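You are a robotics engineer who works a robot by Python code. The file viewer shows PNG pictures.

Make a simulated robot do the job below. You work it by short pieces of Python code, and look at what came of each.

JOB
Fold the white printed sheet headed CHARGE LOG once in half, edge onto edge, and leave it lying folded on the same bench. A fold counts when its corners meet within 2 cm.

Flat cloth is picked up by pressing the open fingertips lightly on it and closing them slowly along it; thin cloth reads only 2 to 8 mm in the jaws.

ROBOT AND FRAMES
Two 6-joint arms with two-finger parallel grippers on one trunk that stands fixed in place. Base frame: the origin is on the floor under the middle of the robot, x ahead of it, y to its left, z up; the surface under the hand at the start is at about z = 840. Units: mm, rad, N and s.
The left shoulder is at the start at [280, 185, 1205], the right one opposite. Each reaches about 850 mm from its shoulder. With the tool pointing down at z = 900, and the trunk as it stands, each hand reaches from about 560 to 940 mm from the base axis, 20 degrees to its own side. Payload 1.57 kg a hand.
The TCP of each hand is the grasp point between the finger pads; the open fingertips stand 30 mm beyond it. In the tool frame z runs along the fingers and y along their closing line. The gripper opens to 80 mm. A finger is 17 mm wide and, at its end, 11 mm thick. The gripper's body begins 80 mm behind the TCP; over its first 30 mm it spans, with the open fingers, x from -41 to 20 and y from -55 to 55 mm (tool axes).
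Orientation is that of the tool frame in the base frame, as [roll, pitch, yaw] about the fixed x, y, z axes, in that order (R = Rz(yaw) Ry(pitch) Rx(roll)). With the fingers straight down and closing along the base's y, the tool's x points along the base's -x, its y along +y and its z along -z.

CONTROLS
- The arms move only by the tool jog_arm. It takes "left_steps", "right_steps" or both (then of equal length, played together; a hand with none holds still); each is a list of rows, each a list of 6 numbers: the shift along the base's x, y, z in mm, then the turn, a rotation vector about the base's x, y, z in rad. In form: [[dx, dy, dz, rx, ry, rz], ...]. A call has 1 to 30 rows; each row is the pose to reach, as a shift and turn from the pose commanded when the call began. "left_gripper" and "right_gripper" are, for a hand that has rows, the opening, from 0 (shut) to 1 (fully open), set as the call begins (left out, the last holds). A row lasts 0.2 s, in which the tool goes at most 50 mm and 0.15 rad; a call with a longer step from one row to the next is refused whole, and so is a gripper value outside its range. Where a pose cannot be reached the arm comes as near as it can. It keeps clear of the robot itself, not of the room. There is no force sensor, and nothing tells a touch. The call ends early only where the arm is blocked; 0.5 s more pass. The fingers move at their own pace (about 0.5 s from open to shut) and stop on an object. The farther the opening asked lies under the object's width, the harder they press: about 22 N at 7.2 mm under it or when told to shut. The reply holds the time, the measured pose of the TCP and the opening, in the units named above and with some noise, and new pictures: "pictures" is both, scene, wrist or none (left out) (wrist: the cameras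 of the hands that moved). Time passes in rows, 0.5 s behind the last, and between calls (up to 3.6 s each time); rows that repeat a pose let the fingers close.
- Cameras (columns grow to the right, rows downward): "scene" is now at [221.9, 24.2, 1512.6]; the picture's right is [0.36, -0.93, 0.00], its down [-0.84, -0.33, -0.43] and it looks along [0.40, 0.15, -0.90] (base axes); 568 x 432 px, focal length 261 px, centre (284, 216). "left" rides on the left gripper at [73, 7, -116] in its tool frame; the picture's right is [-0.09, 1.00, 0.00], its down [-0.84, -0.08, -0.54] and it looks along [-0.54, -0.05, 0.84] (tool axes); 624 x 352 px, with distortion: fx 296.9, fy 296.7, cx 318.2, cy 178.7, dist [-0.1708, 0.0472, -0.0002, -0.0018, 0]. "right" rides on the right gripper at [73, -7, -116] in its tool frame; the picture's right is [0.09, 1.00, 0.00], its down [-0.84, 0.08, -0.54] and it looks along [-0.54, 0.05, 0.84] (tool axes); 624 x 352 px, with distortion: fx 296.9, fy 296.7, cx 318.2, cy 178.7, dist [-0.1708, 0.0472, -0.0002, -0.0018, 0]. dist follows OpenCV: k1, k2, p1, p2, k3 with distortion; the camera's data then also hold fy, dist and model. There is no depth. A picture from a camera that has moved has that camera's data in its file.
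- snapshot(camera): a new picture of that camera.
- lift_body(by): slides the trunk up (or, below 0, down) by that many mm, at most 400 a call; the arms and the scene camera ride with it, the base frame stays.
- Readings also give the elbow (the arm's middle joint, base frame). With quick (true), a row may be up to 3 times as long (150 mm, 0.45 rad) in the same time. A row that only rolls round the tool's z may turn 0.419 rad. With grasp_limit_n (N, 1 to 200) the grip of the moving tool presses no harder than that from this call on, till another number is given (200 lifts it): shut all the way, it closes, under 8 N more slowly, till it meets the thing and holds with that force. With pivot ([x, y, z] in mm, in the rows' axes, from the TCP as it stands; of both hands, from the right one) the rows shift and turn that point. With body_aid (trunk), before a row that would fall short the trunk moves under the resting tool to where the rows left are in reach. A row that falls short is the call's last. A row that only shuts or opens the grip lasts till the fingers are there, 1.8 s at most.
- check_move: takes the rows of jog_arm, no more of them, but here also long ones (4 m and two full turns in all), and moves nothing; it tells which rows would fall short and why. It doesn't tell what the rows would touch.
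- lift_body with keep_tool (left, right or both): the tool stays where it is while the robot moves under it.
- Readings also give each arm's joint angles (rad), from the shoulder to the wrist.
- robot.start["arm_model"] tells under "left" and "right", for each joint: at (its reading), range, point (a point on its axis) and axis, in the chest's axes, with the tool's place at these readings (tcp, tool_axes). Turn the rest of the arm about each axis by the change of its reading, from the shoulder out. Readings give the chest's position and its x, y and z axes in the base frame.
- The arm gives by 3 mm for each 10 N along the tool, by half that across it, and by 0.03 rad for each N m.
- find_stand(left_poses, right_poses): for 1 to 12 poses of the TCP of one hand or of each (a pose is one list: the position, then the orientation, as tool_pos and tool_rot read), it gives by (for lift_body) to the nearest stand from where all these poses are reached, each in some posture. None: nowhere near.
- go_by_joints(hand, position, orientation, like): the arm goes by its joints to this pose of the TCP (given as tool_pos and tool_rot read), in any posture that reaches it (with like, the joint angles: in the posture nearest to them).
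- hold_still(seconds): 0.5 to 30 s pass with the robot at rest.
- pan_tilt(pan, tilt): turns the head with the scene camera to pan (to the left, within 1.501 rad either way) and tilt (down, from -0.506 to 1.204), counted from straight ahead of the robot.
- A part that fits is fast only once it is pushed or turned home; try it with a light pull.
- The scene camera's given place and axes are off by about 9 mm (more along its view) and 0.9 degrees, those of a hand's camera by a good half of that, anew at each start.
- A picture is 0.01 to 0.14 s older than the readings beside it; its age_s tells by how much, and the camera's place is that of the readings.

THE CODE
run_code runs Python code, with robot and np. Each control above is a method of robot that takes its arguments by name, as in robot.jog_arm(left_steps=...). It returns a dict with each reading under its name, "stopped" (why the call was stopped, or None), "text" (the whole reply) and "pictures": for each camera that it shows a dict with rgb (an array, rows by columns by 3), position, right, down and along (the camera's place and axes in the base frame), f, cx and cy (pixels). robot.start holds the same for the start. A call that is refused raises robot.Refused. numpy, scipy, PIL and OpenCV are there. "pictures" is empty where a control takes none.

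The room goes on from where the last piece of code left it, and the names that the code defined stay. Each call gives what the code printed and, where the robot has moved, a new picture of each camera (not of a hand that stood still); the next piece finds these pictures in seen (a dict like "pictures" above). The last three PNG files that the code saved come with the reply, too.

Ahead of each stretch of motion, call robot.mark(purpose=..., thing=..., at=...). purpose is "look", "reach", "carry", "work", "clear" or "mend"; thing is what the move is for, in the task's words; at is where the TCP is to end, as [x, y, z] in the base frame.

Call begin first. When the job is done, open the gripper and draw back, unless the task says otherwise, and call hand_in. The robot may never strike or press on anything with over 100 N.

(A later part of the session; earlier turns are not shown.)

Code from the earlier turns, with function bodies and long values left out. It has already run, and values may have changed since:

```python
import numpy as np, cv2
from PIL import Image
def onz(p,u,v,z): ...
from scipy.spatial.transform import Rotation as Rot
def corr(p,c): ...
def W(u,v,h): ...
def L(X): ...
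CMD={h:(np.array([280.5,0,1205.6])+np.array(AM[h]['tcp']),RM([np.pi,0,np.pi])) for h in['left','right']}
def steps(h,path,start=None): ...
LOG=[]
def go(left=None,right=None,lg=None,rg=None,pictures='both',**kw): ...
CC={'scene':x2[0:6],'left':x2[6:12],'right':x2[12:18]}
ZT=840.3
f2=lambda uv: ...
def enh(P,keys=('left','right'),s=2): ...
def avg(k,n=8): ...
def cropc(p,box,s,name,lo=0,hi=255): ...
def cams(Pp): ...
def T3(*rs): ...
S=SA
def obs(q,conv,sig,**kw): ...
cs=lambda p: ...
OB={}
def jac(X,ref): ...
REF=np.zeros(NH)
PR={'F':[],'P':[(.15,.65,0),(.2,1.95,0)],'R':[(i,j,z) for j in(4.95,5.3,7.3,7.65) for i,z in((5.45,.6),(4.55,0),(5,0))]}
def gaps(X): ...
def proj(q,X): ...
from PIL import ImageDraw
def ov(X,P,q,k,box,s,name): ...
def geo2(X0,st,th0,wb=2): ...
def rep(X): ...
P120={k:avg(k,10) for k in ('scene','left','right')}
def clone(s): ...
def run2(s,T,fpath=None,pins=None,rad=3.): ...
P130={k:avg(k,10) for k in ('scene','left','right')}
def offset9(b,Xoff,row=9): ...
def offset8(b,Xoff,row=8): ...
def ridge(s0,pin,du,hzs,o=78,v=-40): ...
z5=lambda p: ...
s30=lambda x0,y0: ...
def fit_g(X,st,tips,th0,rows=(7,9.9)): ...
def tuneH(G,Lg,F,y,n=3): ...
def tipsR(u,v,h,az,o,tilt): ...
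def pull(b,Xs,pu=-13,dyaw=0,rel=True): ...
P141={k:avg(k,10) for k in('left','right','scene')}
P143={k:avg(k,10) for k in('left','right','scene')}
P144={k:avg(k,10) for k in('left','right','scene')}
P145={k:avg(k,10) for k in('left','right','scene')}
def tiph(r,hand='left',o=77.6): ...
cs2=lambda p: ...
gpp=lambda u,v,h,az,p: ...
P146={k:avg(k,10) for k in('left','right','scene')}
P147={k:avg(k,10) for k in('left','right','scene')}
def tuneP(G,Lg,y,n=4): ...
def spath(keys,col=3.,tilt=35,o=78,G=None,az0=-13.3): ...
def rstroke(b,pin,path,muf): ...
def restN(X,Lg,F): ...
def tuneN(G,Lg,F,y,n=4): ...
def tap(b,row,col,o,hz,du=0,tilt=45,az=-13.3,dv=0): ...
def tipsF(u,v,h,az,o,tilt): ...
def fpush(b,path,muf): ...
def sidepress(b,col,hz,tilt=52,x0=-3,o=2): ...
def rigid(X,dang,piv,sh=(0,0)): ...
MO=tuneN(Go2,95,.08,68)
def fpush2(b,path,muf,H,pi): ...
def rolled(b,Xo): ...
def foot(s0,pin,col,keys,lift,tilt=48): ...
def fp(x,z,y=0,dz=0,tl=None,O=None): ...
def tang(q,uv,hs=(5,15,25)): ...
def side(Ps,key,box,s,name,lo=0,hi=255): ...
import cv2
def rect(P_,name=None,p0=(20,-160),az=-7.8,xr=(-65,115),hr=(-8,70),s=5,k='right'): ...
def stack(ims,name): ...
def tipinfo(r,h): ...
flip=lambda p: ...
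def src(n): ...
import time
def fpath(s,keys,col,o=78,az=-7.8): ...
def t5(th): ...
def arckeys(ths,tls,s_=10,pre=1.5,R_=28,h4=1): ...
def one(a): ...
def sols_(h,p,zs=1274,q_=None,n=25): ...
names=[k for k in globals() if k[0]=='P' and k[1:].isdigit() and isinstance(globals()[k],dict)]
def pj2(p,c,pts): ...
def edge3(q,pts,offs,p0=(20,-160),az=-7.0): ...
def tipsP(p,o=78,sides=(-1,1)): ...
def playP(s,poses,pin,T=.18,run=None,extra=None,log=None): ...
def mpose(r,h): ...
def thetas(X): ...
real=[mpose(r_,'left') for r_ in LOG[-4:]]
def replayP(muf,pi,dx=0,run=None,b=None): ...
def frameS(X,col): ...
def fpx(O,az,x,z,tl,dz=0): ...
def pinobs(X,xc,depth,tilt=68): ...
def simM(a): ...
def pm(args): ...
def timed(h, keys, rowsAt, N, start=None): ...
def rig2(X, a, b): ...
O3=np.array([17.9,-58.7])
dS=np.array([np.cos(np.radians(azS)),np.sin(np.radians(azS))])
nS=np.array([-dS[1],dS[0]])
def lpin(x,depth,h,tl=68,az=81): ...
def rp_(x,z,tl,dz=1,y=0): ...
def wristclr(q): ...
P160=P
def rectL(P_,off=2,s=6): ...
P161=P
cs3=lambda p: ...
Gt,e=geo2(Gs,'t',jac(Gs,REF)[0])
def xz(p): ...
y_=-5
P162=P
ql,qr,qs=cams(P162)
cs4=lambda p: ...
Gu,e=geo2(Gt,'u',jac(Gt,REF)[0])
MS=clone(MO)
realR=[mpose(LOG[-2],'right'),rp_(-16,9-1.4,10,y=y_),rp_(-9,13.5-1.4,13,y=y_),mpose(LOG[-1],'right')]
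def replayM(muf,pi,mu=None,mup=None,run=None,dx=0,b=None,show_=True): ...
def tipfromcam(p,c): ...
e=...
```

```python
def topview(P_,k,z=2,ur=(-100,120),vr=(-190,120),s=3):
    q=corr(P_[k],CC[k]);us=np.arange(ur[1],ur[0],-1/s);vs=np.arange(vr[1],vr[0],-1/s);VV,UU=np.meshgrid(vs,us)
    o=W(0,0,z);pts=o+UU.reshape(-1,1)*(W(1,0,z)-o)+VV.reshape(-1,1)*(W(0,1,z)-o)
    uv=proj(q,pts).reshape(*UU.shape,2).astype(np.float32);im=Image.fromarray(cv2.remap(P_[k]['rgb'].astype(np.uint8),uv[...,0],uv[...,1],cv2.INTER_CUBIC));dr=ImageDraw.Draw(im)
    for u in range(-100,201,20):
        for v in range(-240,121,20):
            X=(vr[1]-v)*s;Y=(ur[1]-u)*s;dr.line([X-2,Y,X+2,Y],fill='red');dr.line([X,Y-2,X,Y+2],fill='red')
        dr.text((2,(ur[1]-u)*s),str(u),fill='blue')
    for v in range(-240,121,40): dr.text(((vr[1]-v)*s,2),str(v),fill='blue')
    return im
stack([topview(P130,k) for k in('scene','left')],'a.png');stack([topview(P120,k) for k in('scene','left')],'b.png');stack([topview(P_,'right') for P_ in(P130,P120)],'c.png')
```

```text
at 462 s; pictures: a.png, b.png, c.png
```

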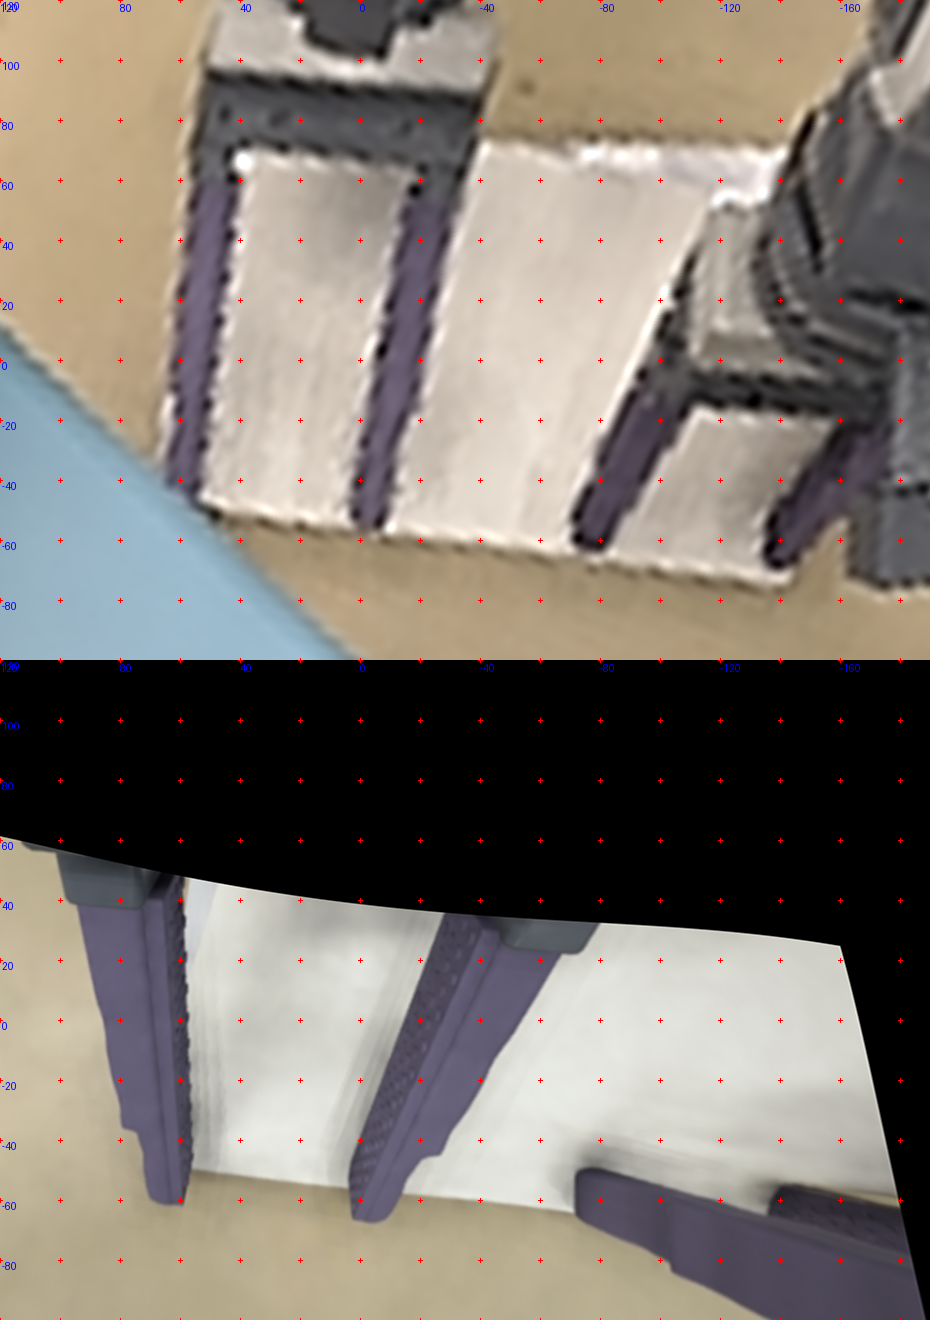

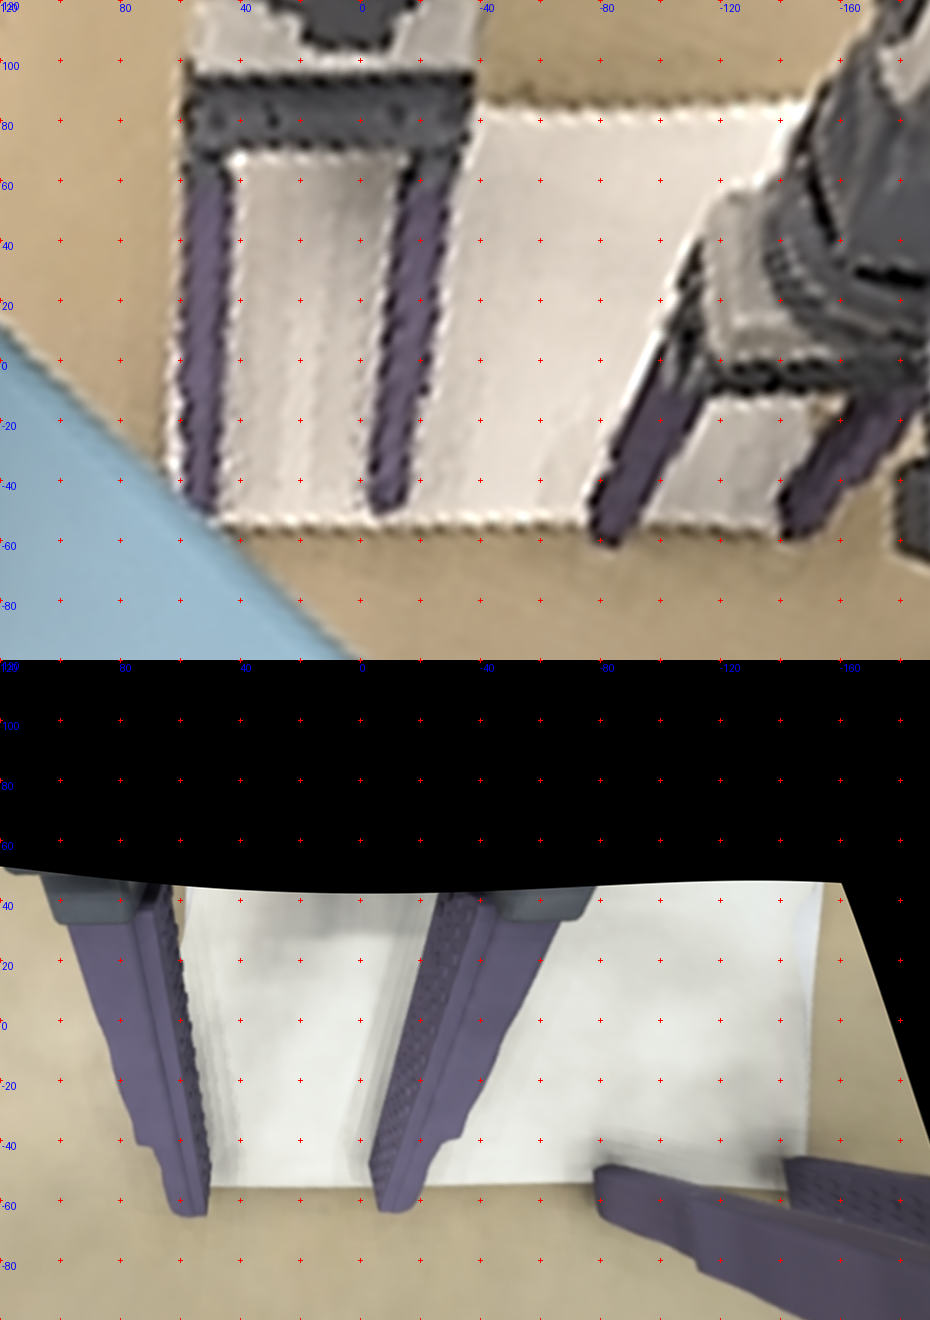

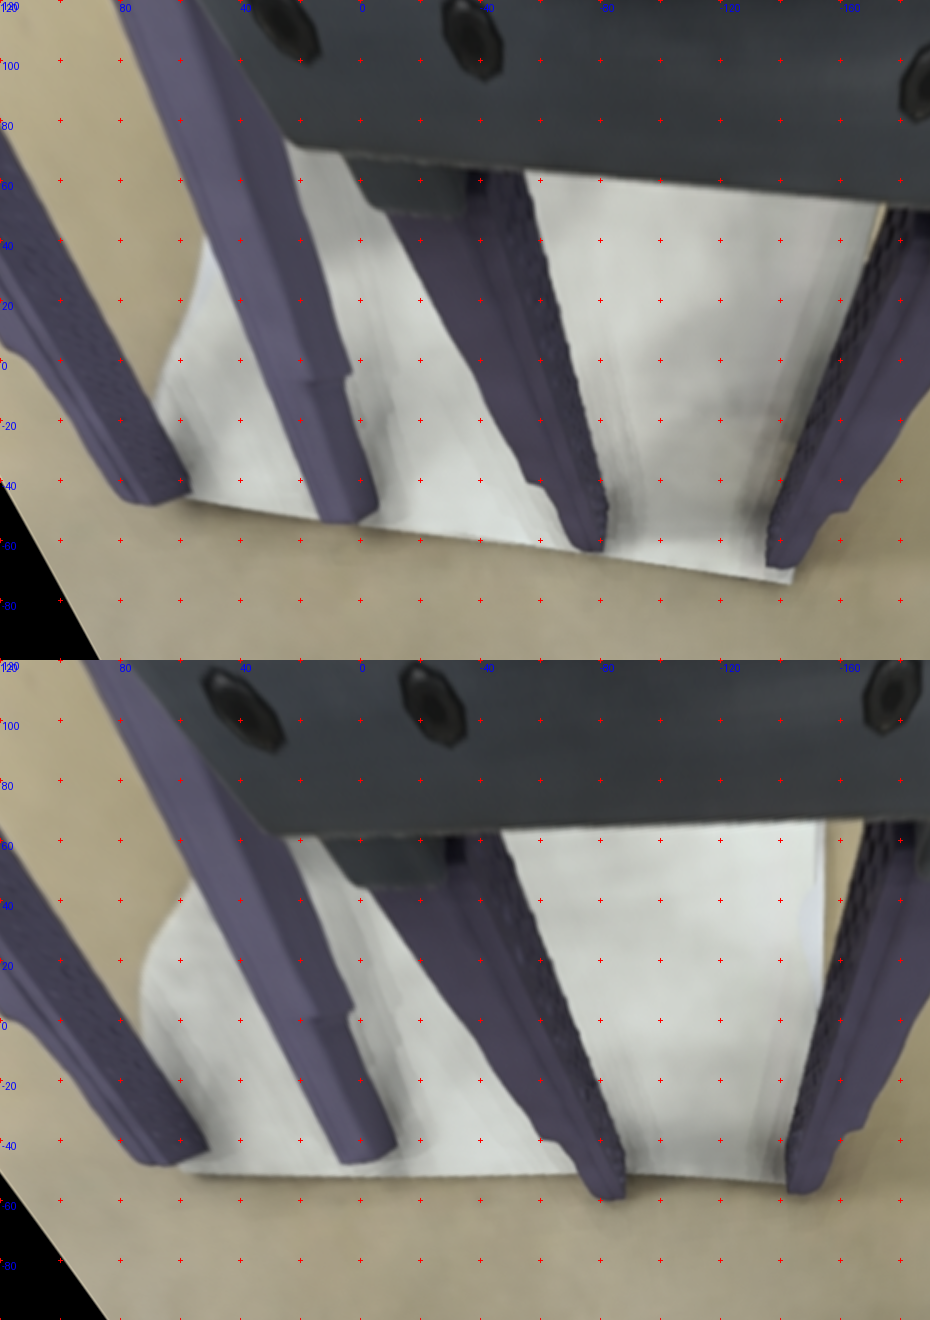

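```python
for nm,P_,sl,rl_,sr,rr in [('160',P160,(330,545),None,(978,375),(183,364)),('161',P161,(322,520),(893,391),(983,380),(165,333)),('162',P162,(312,468),(893,366),(972,355),(172,274))]:
    a,b,c=cams(P_)
    print(nm,'right end',T3((c,cs3(sr)),(b,f2(rr))),'left end',T3((c,cs3(sl)),(b,f2(rl_))) if rl_ else '')
cropc(P162['right'],(20,115,330,215),4,'a.png',60,220);cropc(P162['left'],(300,0,440,220),5,'b.png',40,255);cropc(P162['scene'],(265,175,345,215),16,'c.png',80,255)
```

```text
160 right end (array([ -17.1, -186.1,   27.8]), [0.9, 0.9]) left end 
161 right end (array([ -18. , -188.3,   24.6]), [0.8, 0.8]) left end (array([20.2, 21.6, 13.1]), [1.7, 1.7])
162 right end (array([ -10.7, -187.6,   29.9]), [1.5, 1.5]) left end (array([35.2, 19.2, 18.2]), [1.2, 1.2])
at 462 s; pictures: a.png, b.png, c.png
```

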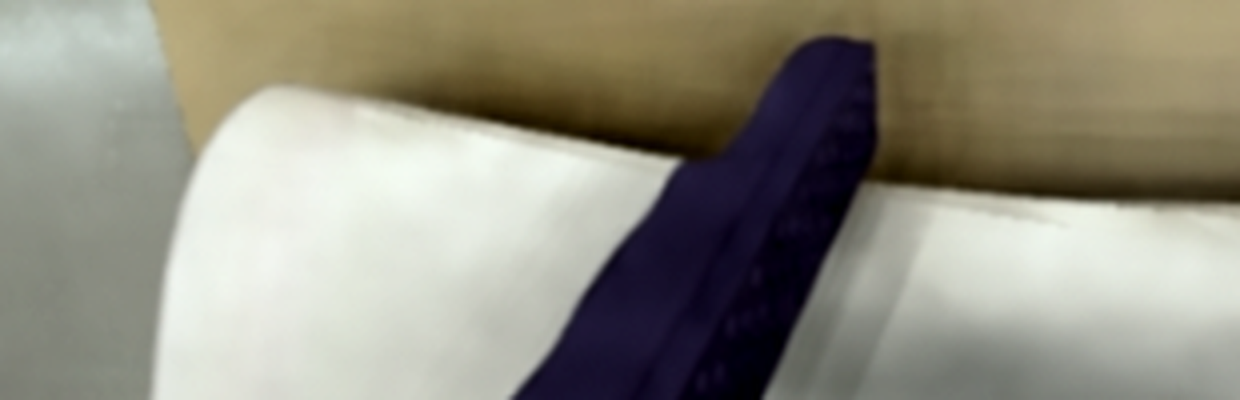

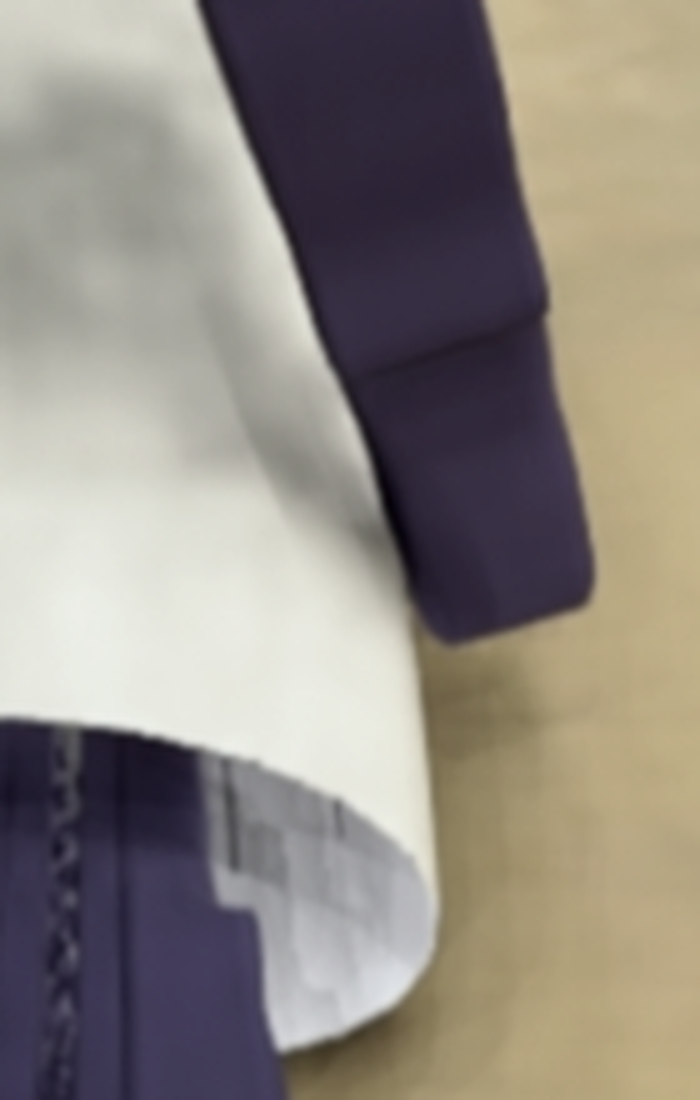

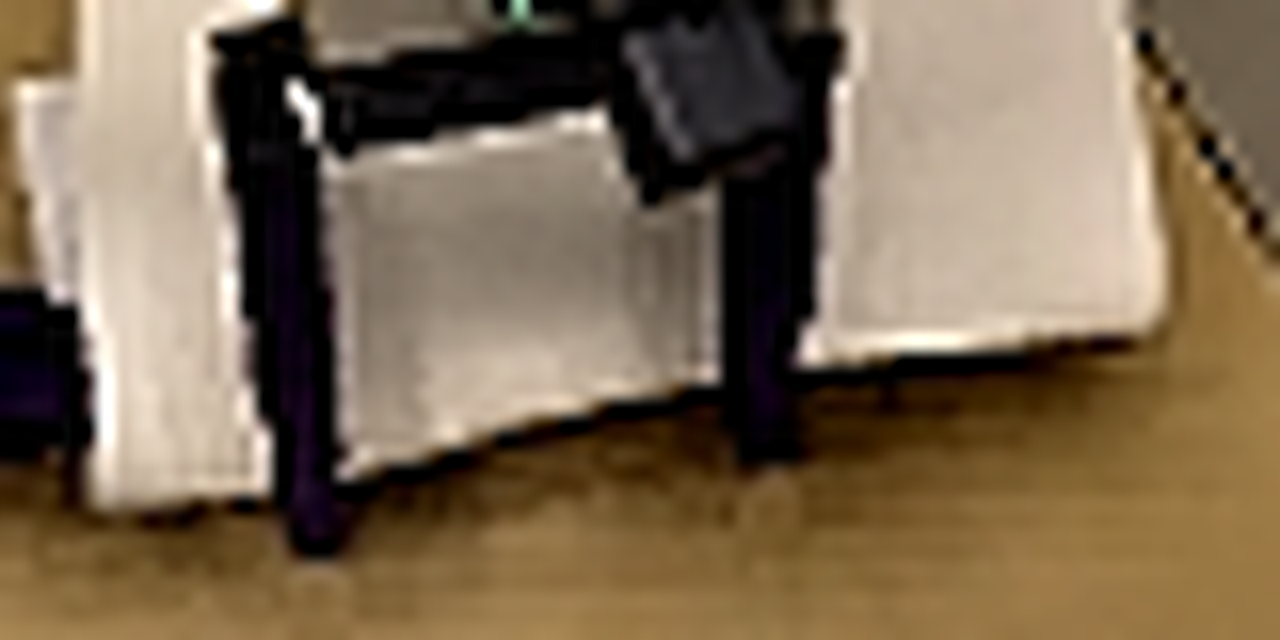

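```python
def grid2(Ps,key,box,s,name,nc=2,lo=0,hi=255):
    ims=[]
    for P_ in Ps:
        a=np.clip((P_[key]['rgb'].astype(float)-lo)*255/(hi-lo),0,255).astype(np.uint8)
        im=Image.fromarray(a).crop(box);ims.append(im.resize((int(im.width*s),int(im.height*s)),Image.LANCZOS))
    w,h=ims[0].size;I=Image.new('RGB',(w*nc,h*((len(ims)+nc-1)//nc)))
    for n,i in enumerate(ims): I.paste(i,((n%nc)*w,(n//nc)*h))
    I.save(name)
Ps=[P141,P143,P144,P145,P146,P147]
grid2(Ps,'right',(200,0,520,210),2.1,'a.png',lo=30,hi=240);grid2(Ps,'scene',(245,160,345,235),6.5,'b.png');grid2(Ps,'left',(0,0,624,352),1.05,'c.png',lo=30)
```

```text
at 462 s; pictures: a.png, b.png, c.png
```

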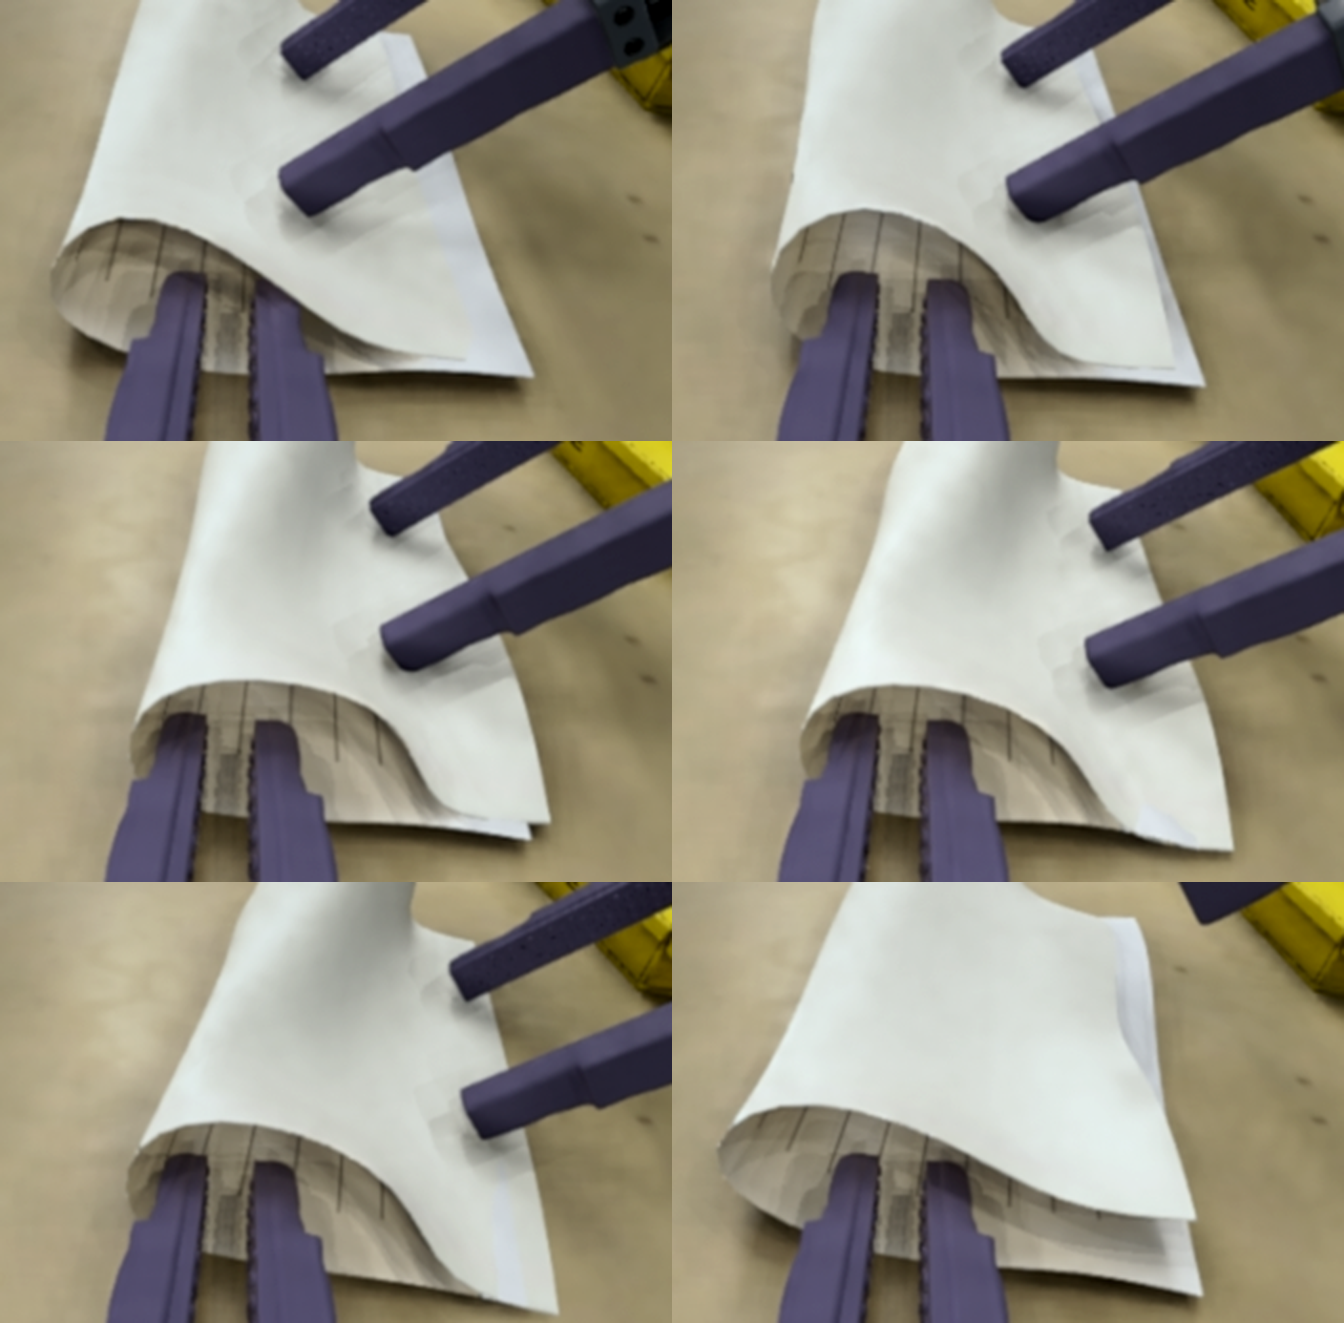

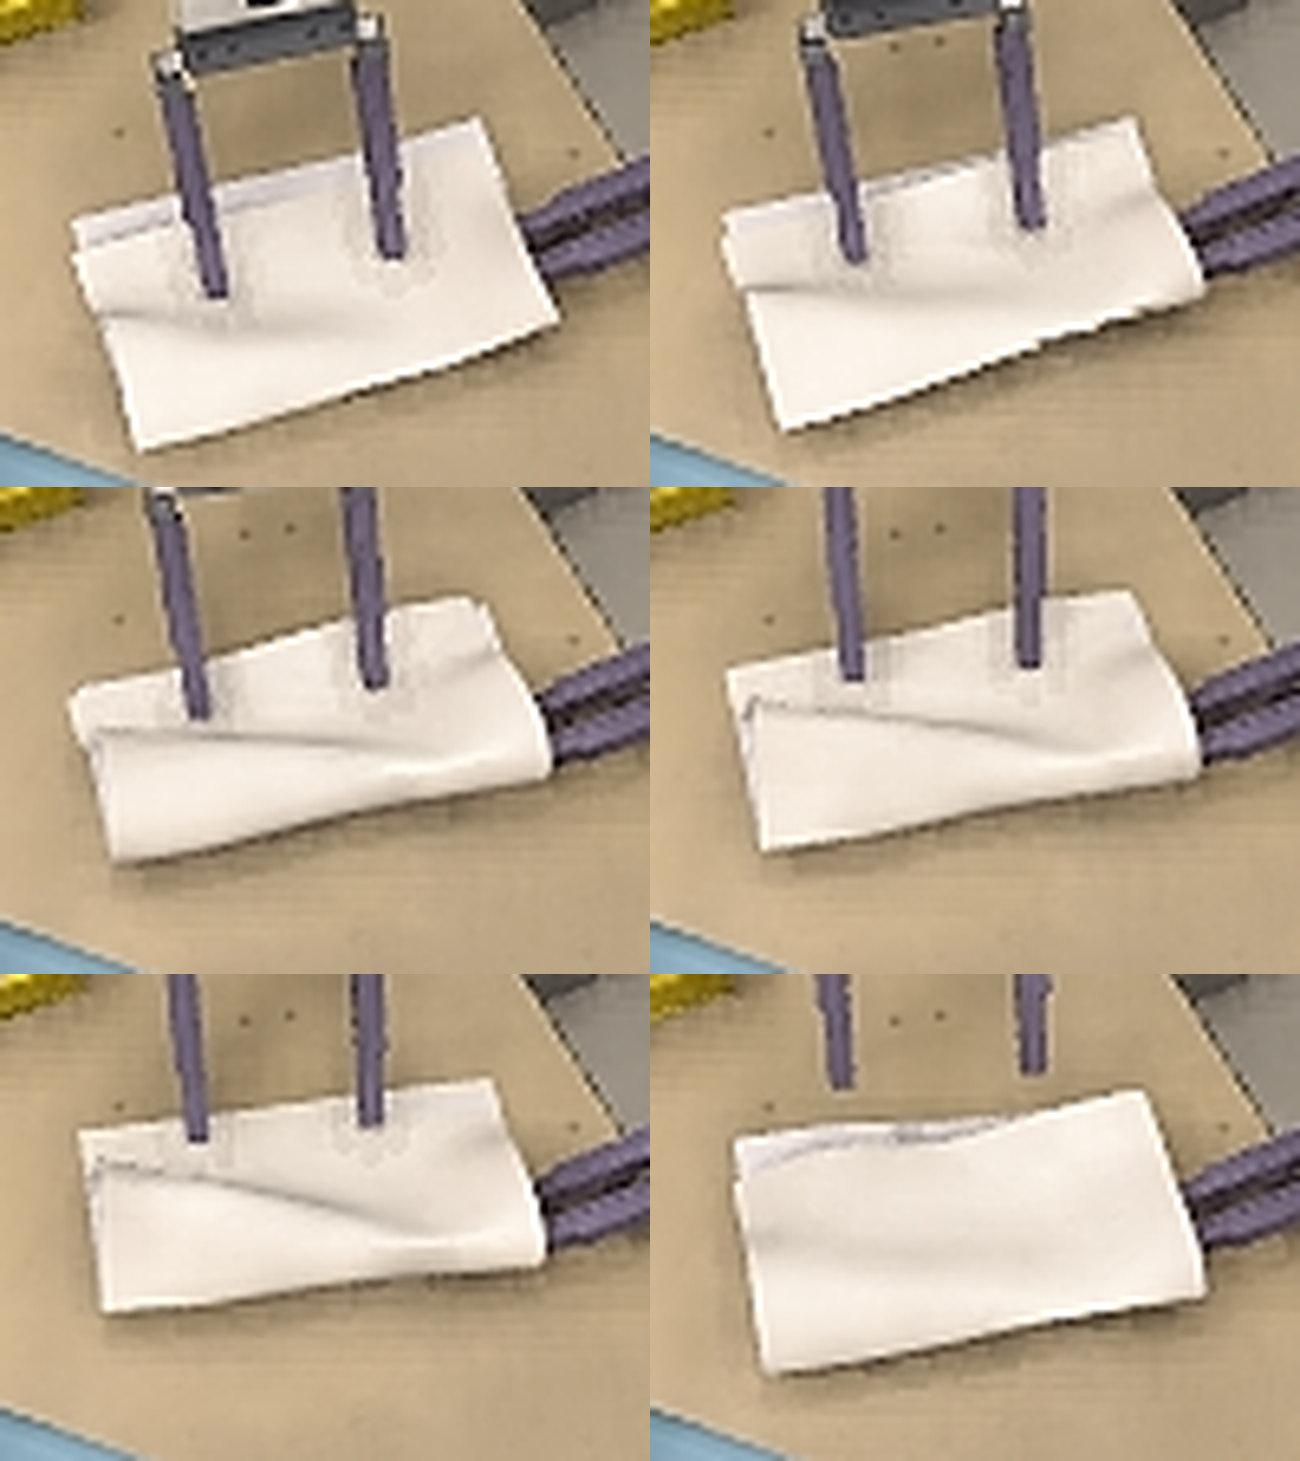

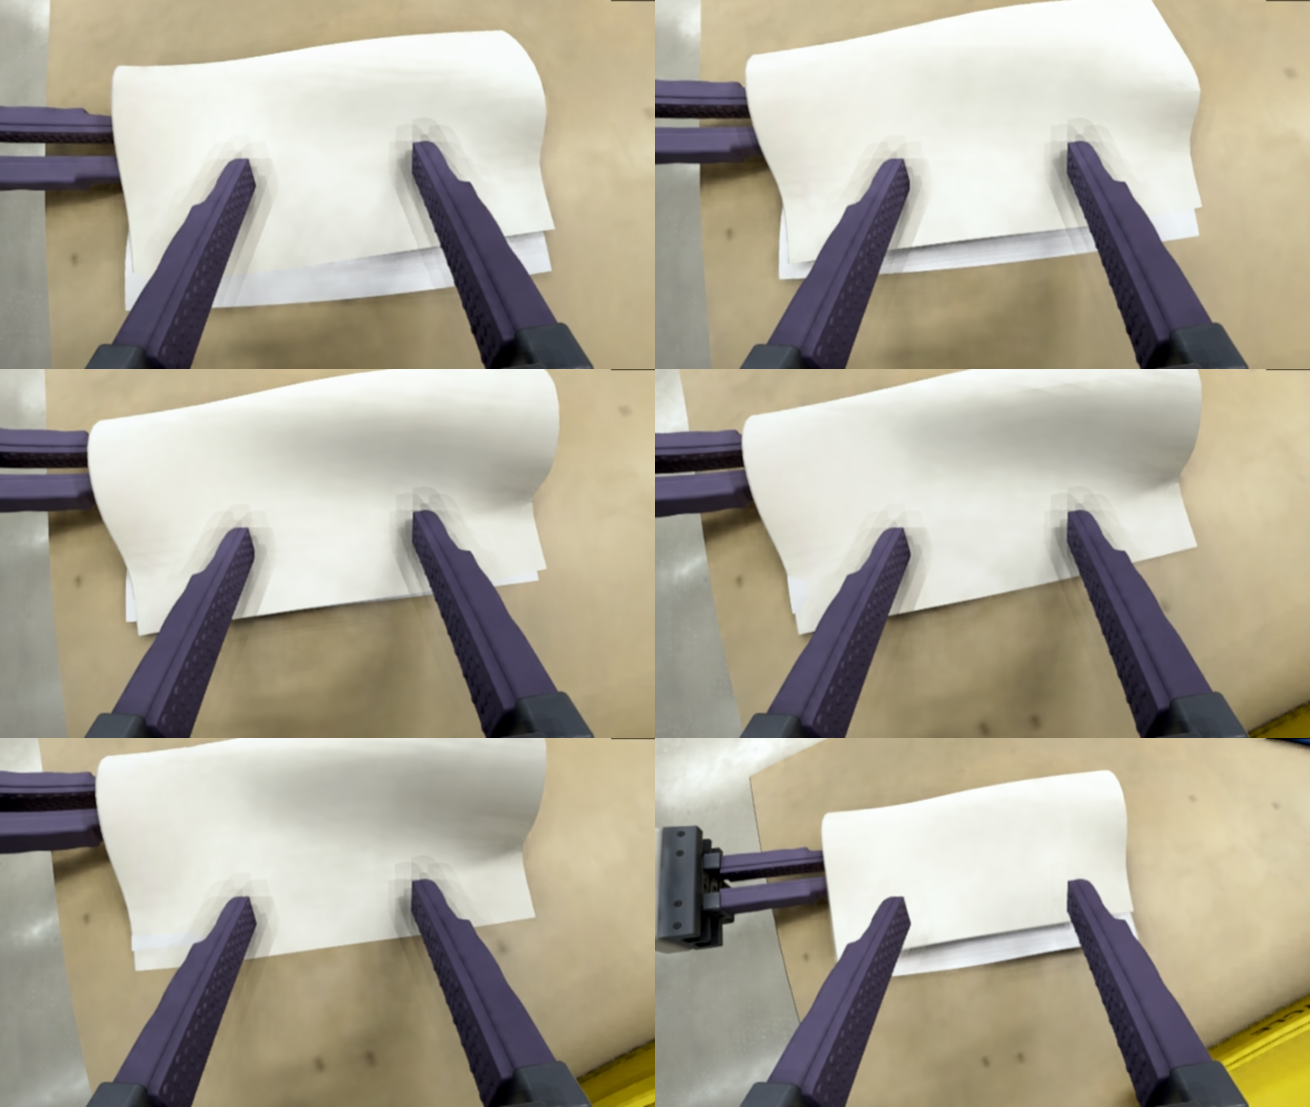

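```python
def ptsC(p,zs,o=77.4,xs=(-8.5,8.5),ys=(0,11)):
    T,R=p;return np.array([L(T+R@np.array([x,sg*(o/2+y),z])) for sg in(-1,1) for y in ys for x in xs for z in zs])
def rp2(b,poses,pi,fn,rad,muf,T=.22,extra=None,ks=1):
    s=clone(b);s.muf=muf;s.ks=b.ks*ks;pi=np.array(pi);p0=s.X[pi].copy();p1=p0*[1,1,0];run2(s,.2,None,lambda x:(pi,p0+(p1-p0)*x));lg=[]
    for a,c in zip(poses,poses[1:]+poses[-1:]):
        A,B=fn(a),fn(c)
        if extra is not None: A=np.vstack([A,extra]);B=np.vstack([B,extra])
        run2(s,T,lambda x:A+(B-A)*x,lambda x:(pi,p1),rad=rad);lg.append(s.X.copy())
    return s,lg
def sm(X): return 'A%s D%s B%s C%s th%s h5%s'%(np.round(X[0]).astype(int),np.round(X[90]).astype(int),np.round(X[8]).astype(int),np.round(X[98]).astype(int),thetas(X),np.round(X[45:54:2,2]).astype(int))
realL=[fp(-32,3.2-1.4,tl=22)]+real
mods={'tip corners':(lambda p:ptsC(p,[30]),1.5),'tip+step':(lambda p:ptsC(p,[30,10]),1.5),'capsule':(lambda p:ptsC(p,np.arange(26,-10,-3),xs=(0,),ys=(5.5,)),4.)}
for nm,(fn_,rad) in mods.items():
    for muf in(.3,1.):
        s,lg=rp2(MS,realR,[28,19],fn_,rad,muf);print(nm,muf,'162:',sm(lg[-1]))
        s,lg=rp2(MO,realL,[35],fn_,rad,muf)
        for k,X in zip((153,155,156,158),lg): print('       ',k,sm(X))
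print('real 162: A[143 -3 0] D[152 -21 9] C[85 -208 83]; 154 A129 C[93 -160 33]; 155 A135 C[93 -156 42]; 156 A138 C[98 -162 25]; 158 A149 C[107 -162 19]')
```

```text
tip corners 0.3 162: A[142   0   6] D[128   4   0] B[ 105 -212    9] C[ 105 -205   17] th[31 35 39 46 62] h5[28 29 31 31 33]
        153 A[130  42   4] D[110  47   1] B[ 101 -169   12] C[  93 -161   28] th[ 3 11 20 29 44] h5[ 5  8 11 14 19]
        155 A[130  42   4] D[110  47   0] B[ 102 -169   12] C[  93 -161   27] th[ 4 11 20 30 45] h5[ 7  9 11 14 20]
        156 A[131  42   2] D[111  47   0] B[ 102 -170    9] C[  98 -162   20] th[12 19 28 38 55] h5[19 20 21 22 25]
        158 A[131  42   0] D[111  47   0] B[ 102 -171    4] C[ 103 -163   17] th[21 27 35 47 66] h5[36 36 36 34 33]
tip corners 1.0 162: A[142   1   7] D[128   5   0] B[ 109 -211   10] C[ 108 -205   16] th[32 36 39 47 62] h5[28 29 29 29 31]
        153 A[130  42   4] D[110  47   1] B[ 101 -169   12] C[  93 -161   28] th[ 3 11 20 29 44] h5[ 5  8 11 14 19]
        155 A[130  42   4] D[110  47   0] B[ 102 -169   12] C[  93 -161   27] th[ 4 11 20 30 45] h5[ 7  9 11 14 20]
        156 A[131  42   2] D[111  48   0] B[ 102 -170    9] C[  99 -161   20] th[12 20 30 40 57] h5[19 20 21 22 25]
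        158 A[147  32   0] D[127  41   0] B[ 101 -178    6] C[ 103 -168   17] th[18 25 36 47 66] h5[31 31 32 31 31]
tip+step 0.3 162: A[143   1   3] D[139   1   4] B[ 109 -211   11] C[ 113 -206   19] th[34 38 45 51 66] h5[29 28 30 30 32]
        153 A[130  42   4] D[110  47   1] B[ 101 -169   12] C[  93 -161   28] th[ 3 11 20 29 44] h5[ 5  8 11 14 19]
        155 A[132  41   4] D[114  46   0] B[ 101 -170   12] C[  94 -162   23] th[ 5 13 22 31 45] h5[ 7  8 11 14 20]
        156 A[136  39   3] D[118  45   0] B[ 101 -172   10] C[  99 -163   21] th[11 19 29 39 56] h5[16 17 19 21 24]
        158 A[149  31   1] D[131  43   0] B[ 101 -178    7] C[ 107 -166   19] th[15 25 37 49 69] h5[23 26 29 31 34]
tip+step 1.0 162: A[142   1   3] D[142   0   4] B[ 111 -211   12] C[ 115 -208   20] th[43 46 50 54 66] h5[31 29 29 29 31]
        153 A[130  42   4] D[110  47   1] B[ 101 -169   12] C[  93 -161   28] th[ 3 11 20 29 44] h5[ 5  8 11 14 19]
        155 A[133  41   4] D[114  45   0] B[ 101 -171   12] C[  94 -163   23] th[ 6 14 22 31 45] h5[ 8  9 12 14 20]
        156 A[136  39   3] D[118  45   0] B[ 101 -172   11] C[  99 -164   21] th[11 19 30 40 57] h5[16 17 19 21 24]
        158 A[155  27   0] D[135  38   0] B[ 100 -181    7] C[ 104 -170   17] th[16 24 36 48 66] h5[27 28 29 29 30]
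capsule 0.3 162: A[140   6   8] D[134  14   5] B[ 125 -206   14] C[ 134 -193   34] th[13 31 47 59 73] h5[ 9 14 20 25 32]
        153 A[131  42   4] D[110  47   0] B[ 102 -170   12] C[  93 -161   27] th[ 3 12 21 31 46] h5[ 6  8 11 14 20]
        155 A[141  36   4] D[119  45   0] B[ 101 -174   12] C[  96 -163   24] th[ 3 12 23 34 50] h5[ 6  9 12 16 21]
        156 A[149  32   2] D[129  42   0] B[ 101 -177   10] C[ 102 -166   20] th[11 20 32 45 61] h5[16 18 21 22 26]
        158 A[168  17   2] D[149  28   0] B[  98 -186   10] C[  99 -175   22] th[ 8 16 27 38 54] h5[15 16 18 19 23]
capsule 1.0 162: A[141   5   8] D[142  10   7] B[ 122 -207   14] C[ 132 -197   34] th[27 39 53 62 75] h5[14 17 23 28 34]
        153 A[131  42   4] D[110  47   0] B[ 102 -170   12] C[  93 -161   27] th[ 3 12 21 31 46] h5[ 6  8 11 14 20]
        155 A[140  37   4] D[118  45   0] B[ 101 -174   11] C[  97 -163   22] th[ 4 13 24 35 51] h5[ 8 10 13 16 22]
        156 A[146  33   2] D[126  44   0] B[ 101 -176   10] C[ 104 -165   19] th[12 21 35 48 65] h5[18 20 21 22 25]
        158 A[168  17   1] D[150  31   0] B[  98 -186    9] C[ 106 -174   19] th[15 26 39 53 71] h5[23 25 27 28 31]
real 162: A[143 -3 0] D[152 -21 9] C[85 -208 83]; 154 A129 C[93 -160 33]; 155 A135 C[93 -156 42]; 156 A138 C[98 -162 25]; 158 A149 C[107 -162 19]
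at 462 s; pictures: none, as the robot has not moved
```

```python
cropc(P162['right'],(10,300,130,352),10,'a.png',40,230)
ql,qr,qs=cams(P162)
for px in[(155,703),(163,695),(172,697)]:
    print(px,[np.round(L(onz(qr,*f2(px),ZT+h_))).astype(int).tolist() for h_ in(0,15,30,45)])
print(np.round(L(np.array(qr['position']))),np.round(L(np.array(qs['position']))),np.round(L(np.array(ql['position']))))
stack([rectL(P161,-1),rectL(P162,0)],'b.png')
cropc(P162['left'],(130,140,400,235),5,'c.png',60,255)
```

```text
(155, 703) [[179, -286, 0], [163, -268, 15], [147, -250, 30], [131, -232, 45]]
(163, 695) [[174, -280, 0], [159, -263, 15], [143, -245, 30], [127, -228, 45]]
(172, 697) [[176, -277, 0], [160, -259, 15], [144, -242, 30], [128, -225, 45]]
[-20. -62. 186.] [-323.  127.  745.] [ 64.  82. 124.]
at 462 s; pictures: a.png, b.png, c.png
```

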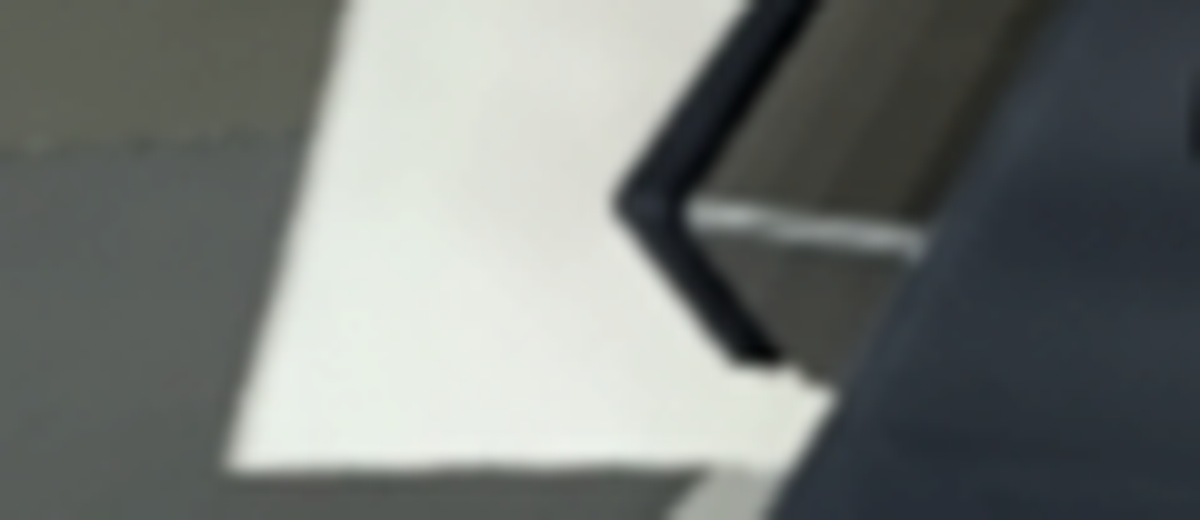

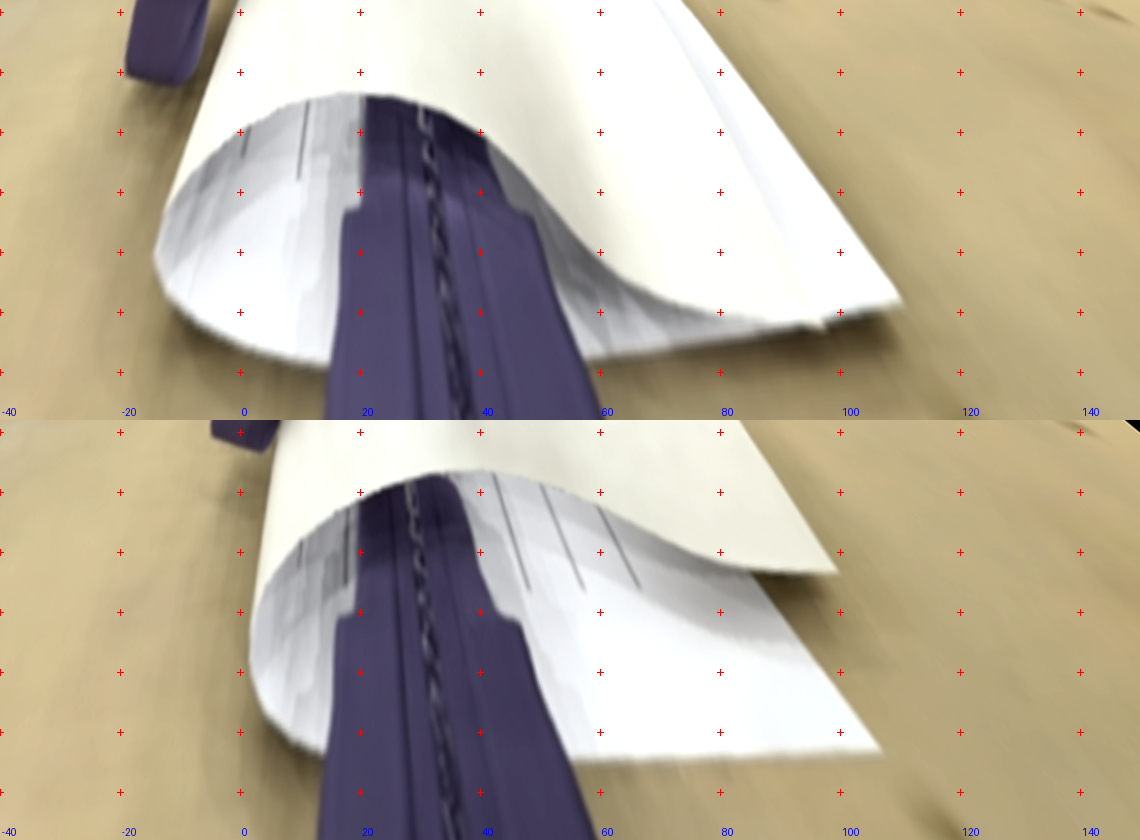

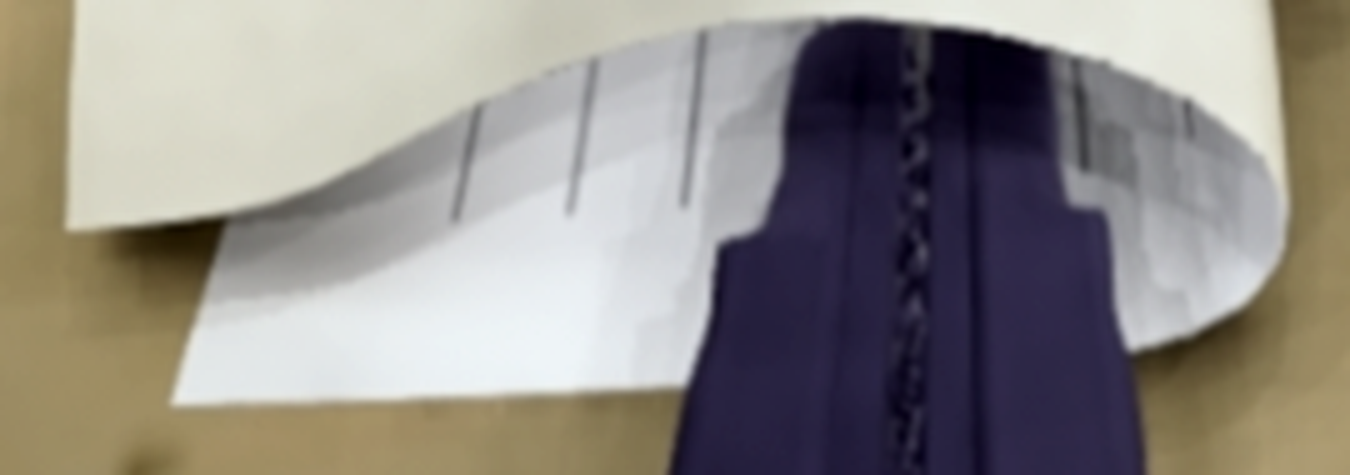

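```python
print(MO.ks,MO.k.mean(),S.m[0],MO.k.mean()/28**2/MO.ks)
def rp3(b,poses,pi,ks,muf,run,T=.22,dx=0):
    s=clone(b);s.muf=muf;s.ks=b.ks*ks;s.X[:,0]+=dx;pi=np.array(pi);p0=s.X[pi].copy();p1=p0*[1,1,0];run2(s,.2,None,lambda x:(pi,p0+(p1-p0)*x));lg=[]
    playP(s,poses+poses[-1:],(pi,p1),T=T,run=run,log=lg);return s,lg
for ks in(.1,.02,.004):
    for run,nm in((run4,'smooth'),(run2,'poly')):
        s,lg=rp3(MS,realR,[28,19,10],ks,.8,run);print(ks,nm,'162:',sm(lg[-1]),'strain',np.round(np.abs(np.linalg.norm(lg[-1][S.E[:,0]]-lg[-1][S.E[:,1]],axis=1)/S.l0-1).max(),3))
```

```text
2176724290.5092587 11446039893.31912 609.3177777777778 0.006707115248315772
0.1 smooth 162: A[143   1   3] D[143   4   2] B[ 116 -211   14] C[ 119 -204   26] th[43 41 42 48 63] h5[21 16 20 23 28] strain 0.167
0.1 poly 162: A[142   3   3] D[144   9   1] B[ 127 -209   14] C[ 131 -200   26] th[47 43 44 50 66] h5[22 15 20 25 30] strain 0.229
0.02 smooth 162: A[142   1   6] D[136   7   0] B[ 114 -213   13] C[ 115 -203   23] th[27 29 33 42 59] h5[18 14 18 21 25] strain 0.265
0.02 poly 162: A[142   2   6] D[136  12   0] B[ 126 -210   13] C[ 128 -198   23] th[23 27 35 45 62] h5[15 12 20 23 27] strain 0.258
0.004 smooth 162: A[142   0   7] D[128   9   0] B[ 104 -212   14] C[ 104 -200   22] th[11 15 22 33 51] h5[ 9  5  8 11 17] strain 0.231
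0.004 poly 162: A[142   1   6] D[128  10   0] B[ 111 -214   13] C[ 115 -201   19] th[15 19 27 38 58] h5[10  9 14 18 21] strain 0.267
at 462 s; pictures: none, as the robot has not moved
```

```python
def rp3(b,poses,pi,ks,muf,run,T=.22,dx=0,side=4):
    s=clone(b);s.muf=muf;s.ks=b.ks*ks;s.dt=b.dt/np.sqrt(max(ks,1));s.X[:,0]+=dx;pi=np.array(pi);p0=s.X[pi].copy();p1=p0*[1,1,0];run2(s,.15,None,lambda x:(pi,p0+(p1-p0)*x));lg=[]
    playP(s,poses+poses[-1:],(pi,p1),T=T,run=run,log=lg);return s,lg
t0=time.time()
for ks in(1,10):
    for run,nm in((run4,'smooth'),(run2,'poly')):
      for muf in(.3,1.2):
        s,lg=rp3(MS,realR,[28,19,10],ks,muf,run,T=.15);print(ks,nm,muf,'162:',sm(lg[-1]),'strain',np.round(np.abs(np.linalg.norm(lg[-1][S.E[:,0]]-lg[-1][S.E[:,1]],axis=1)/S.l0-1).max(),3),round(time.time()-t0))
```

```text
1 smooth 0.3 162: A[143  -1   1] D[150  -2   2] B[ 109 -211   14] C[ 120 -209   16] th[70 72 71 71 78] h5[27 27 29 31 33] strain 0.02 4
1 smooth 1.2 162: A[143  -1   0] D[155  -5   5] B[ 108 -211   14] C[ 120 -211   19] th[69 69 70 71 78] h5[26 25 27 29 32] strain 0.029 8
1 poly 0.3 162: A[141   2   4] D[137  17   9] B[ 128 -205   15] C[ 142 -190   36] th[15 34 53 67 82] h5[10 15 22 26 33] strain 0.044 12
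1 poly 1.2 162: A[142   1   3] D[142  15  10] B[ 126 -205   15] C[ 141 -191   39] th[24 40 57 68 81] h5[14 17 23 28 35] strain 0.042 15
10 smooth 0.3 162: A[143  -1   0] D[150  -2   1] B[ 107 -211   11] C[ 119 -210   10] th[73 76 77 78 83] h5[27 28 28 30 31] strain 0.004 30
10 smooth 1.2 162: A[143  -1   0] D[154  -5   5] B[ 106 -211   12] C[ 120 -211   13] th[73 76 78 79 85] h5[27 27 28 29 30] strain 0.003 45
10 poly 0.3 162: A[142  -1   1] D[139  16   9] B[ 129 -199   28] C[ 137 -185   70] th[17 37 49 59 75] h5[14 17 21 25 30] strain 0.01 56
10 poly 1.2 162: A[142  -1   1] D[140   5  19] B[ 127 -199   38] C[ 117 -198   68] th[21 30 29 29 40] h5[16 14 14 14 18] strain 0.011 68
at 462 s; pictures: none, as the robot has not moved
```

```python
def two(xl,zl,xr,zr,tl,y=-5):
    # pose from the front lower edges of the two fingertips
    p=rp_(xl,zl,tl,dz=0,y=y);q_=O3+dS*xl+nS*(y+44.3);piv=W(q_[0],q_[1],zl+1.4)
    d3=W(*dS,0)-W(0,0,0);z3=np.array([0,0,1.])
    Rr=Rot.from_rotvec(z3*np.arcsin((xr-xl)/88.6))*Rot.from_rotvec(-d3*np.arcsin((zr-zl)/88.6))
    return (piv+Rr.apply(p[0]-piv),Rr.as_matrix()@p[1])
def tipsxz(p):
    T,R=p;return [xz(L(T+R@np.array([-8.5,sg*44.3,30]))-[0,0,1.4]).tolist() for sg in(1,-1)]
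print(tipsxz(CMD['right']),tipsxz(two(-3.3,16,-4.5,23,15)))
pr=timed('right',[two(-3.3,16.5,-4.5,23,15)],[4],4);print(steps('right',pr))
robot.mark(purpose='work',thing='fold of the CHARGE LOG sheet',at=[float(x) for x in pr[-1][0]])
r=go(right=pr,pictures=None)
print([xz(np.array(t)) for t in tiph(r,'right')])
P={k:avg(k,10) for k in ('scene','left','right')}
P163=P
enh(P);cropc(P['scene'],(240,150,350,230),10,'scene.png')
```

```text
[[-3.3, 39.3, 15.8], [-1.7, -49.3, 15.8]] [[-3.3, 39.3, 16.0], [-4.5, -49.0, 23.0]]
(np.float64(1.2896043259096943), 0.02163717330517398)
t 463.5 stopped None chest [280.4, -0.9, 1273.8]
left tip [ 61.05 -14.59   8.65] err [ 1.48 -0.4   2.66] rot err mrad [-9.57  4.71 -2.64] open 1.0 q [0.791, 1.602, 0.0, 1.874, 1.513, 1.154, -0.356]
right tip [  4.77 -60.61  20.7 ] err [-0.39  0.34 -2.64] rot err mrad [6.46 0.61 0.13] open 77.4 q [-0.759, 1.243, 0.0, 1.398, -0.021, 0.77, 0.218]
[array([-3.8, 39.8, 15.5]), array([ -5. , -48.6,  21.5])]
at 464 s; pictures: scene, right, left.png, right.png, scene.png
```

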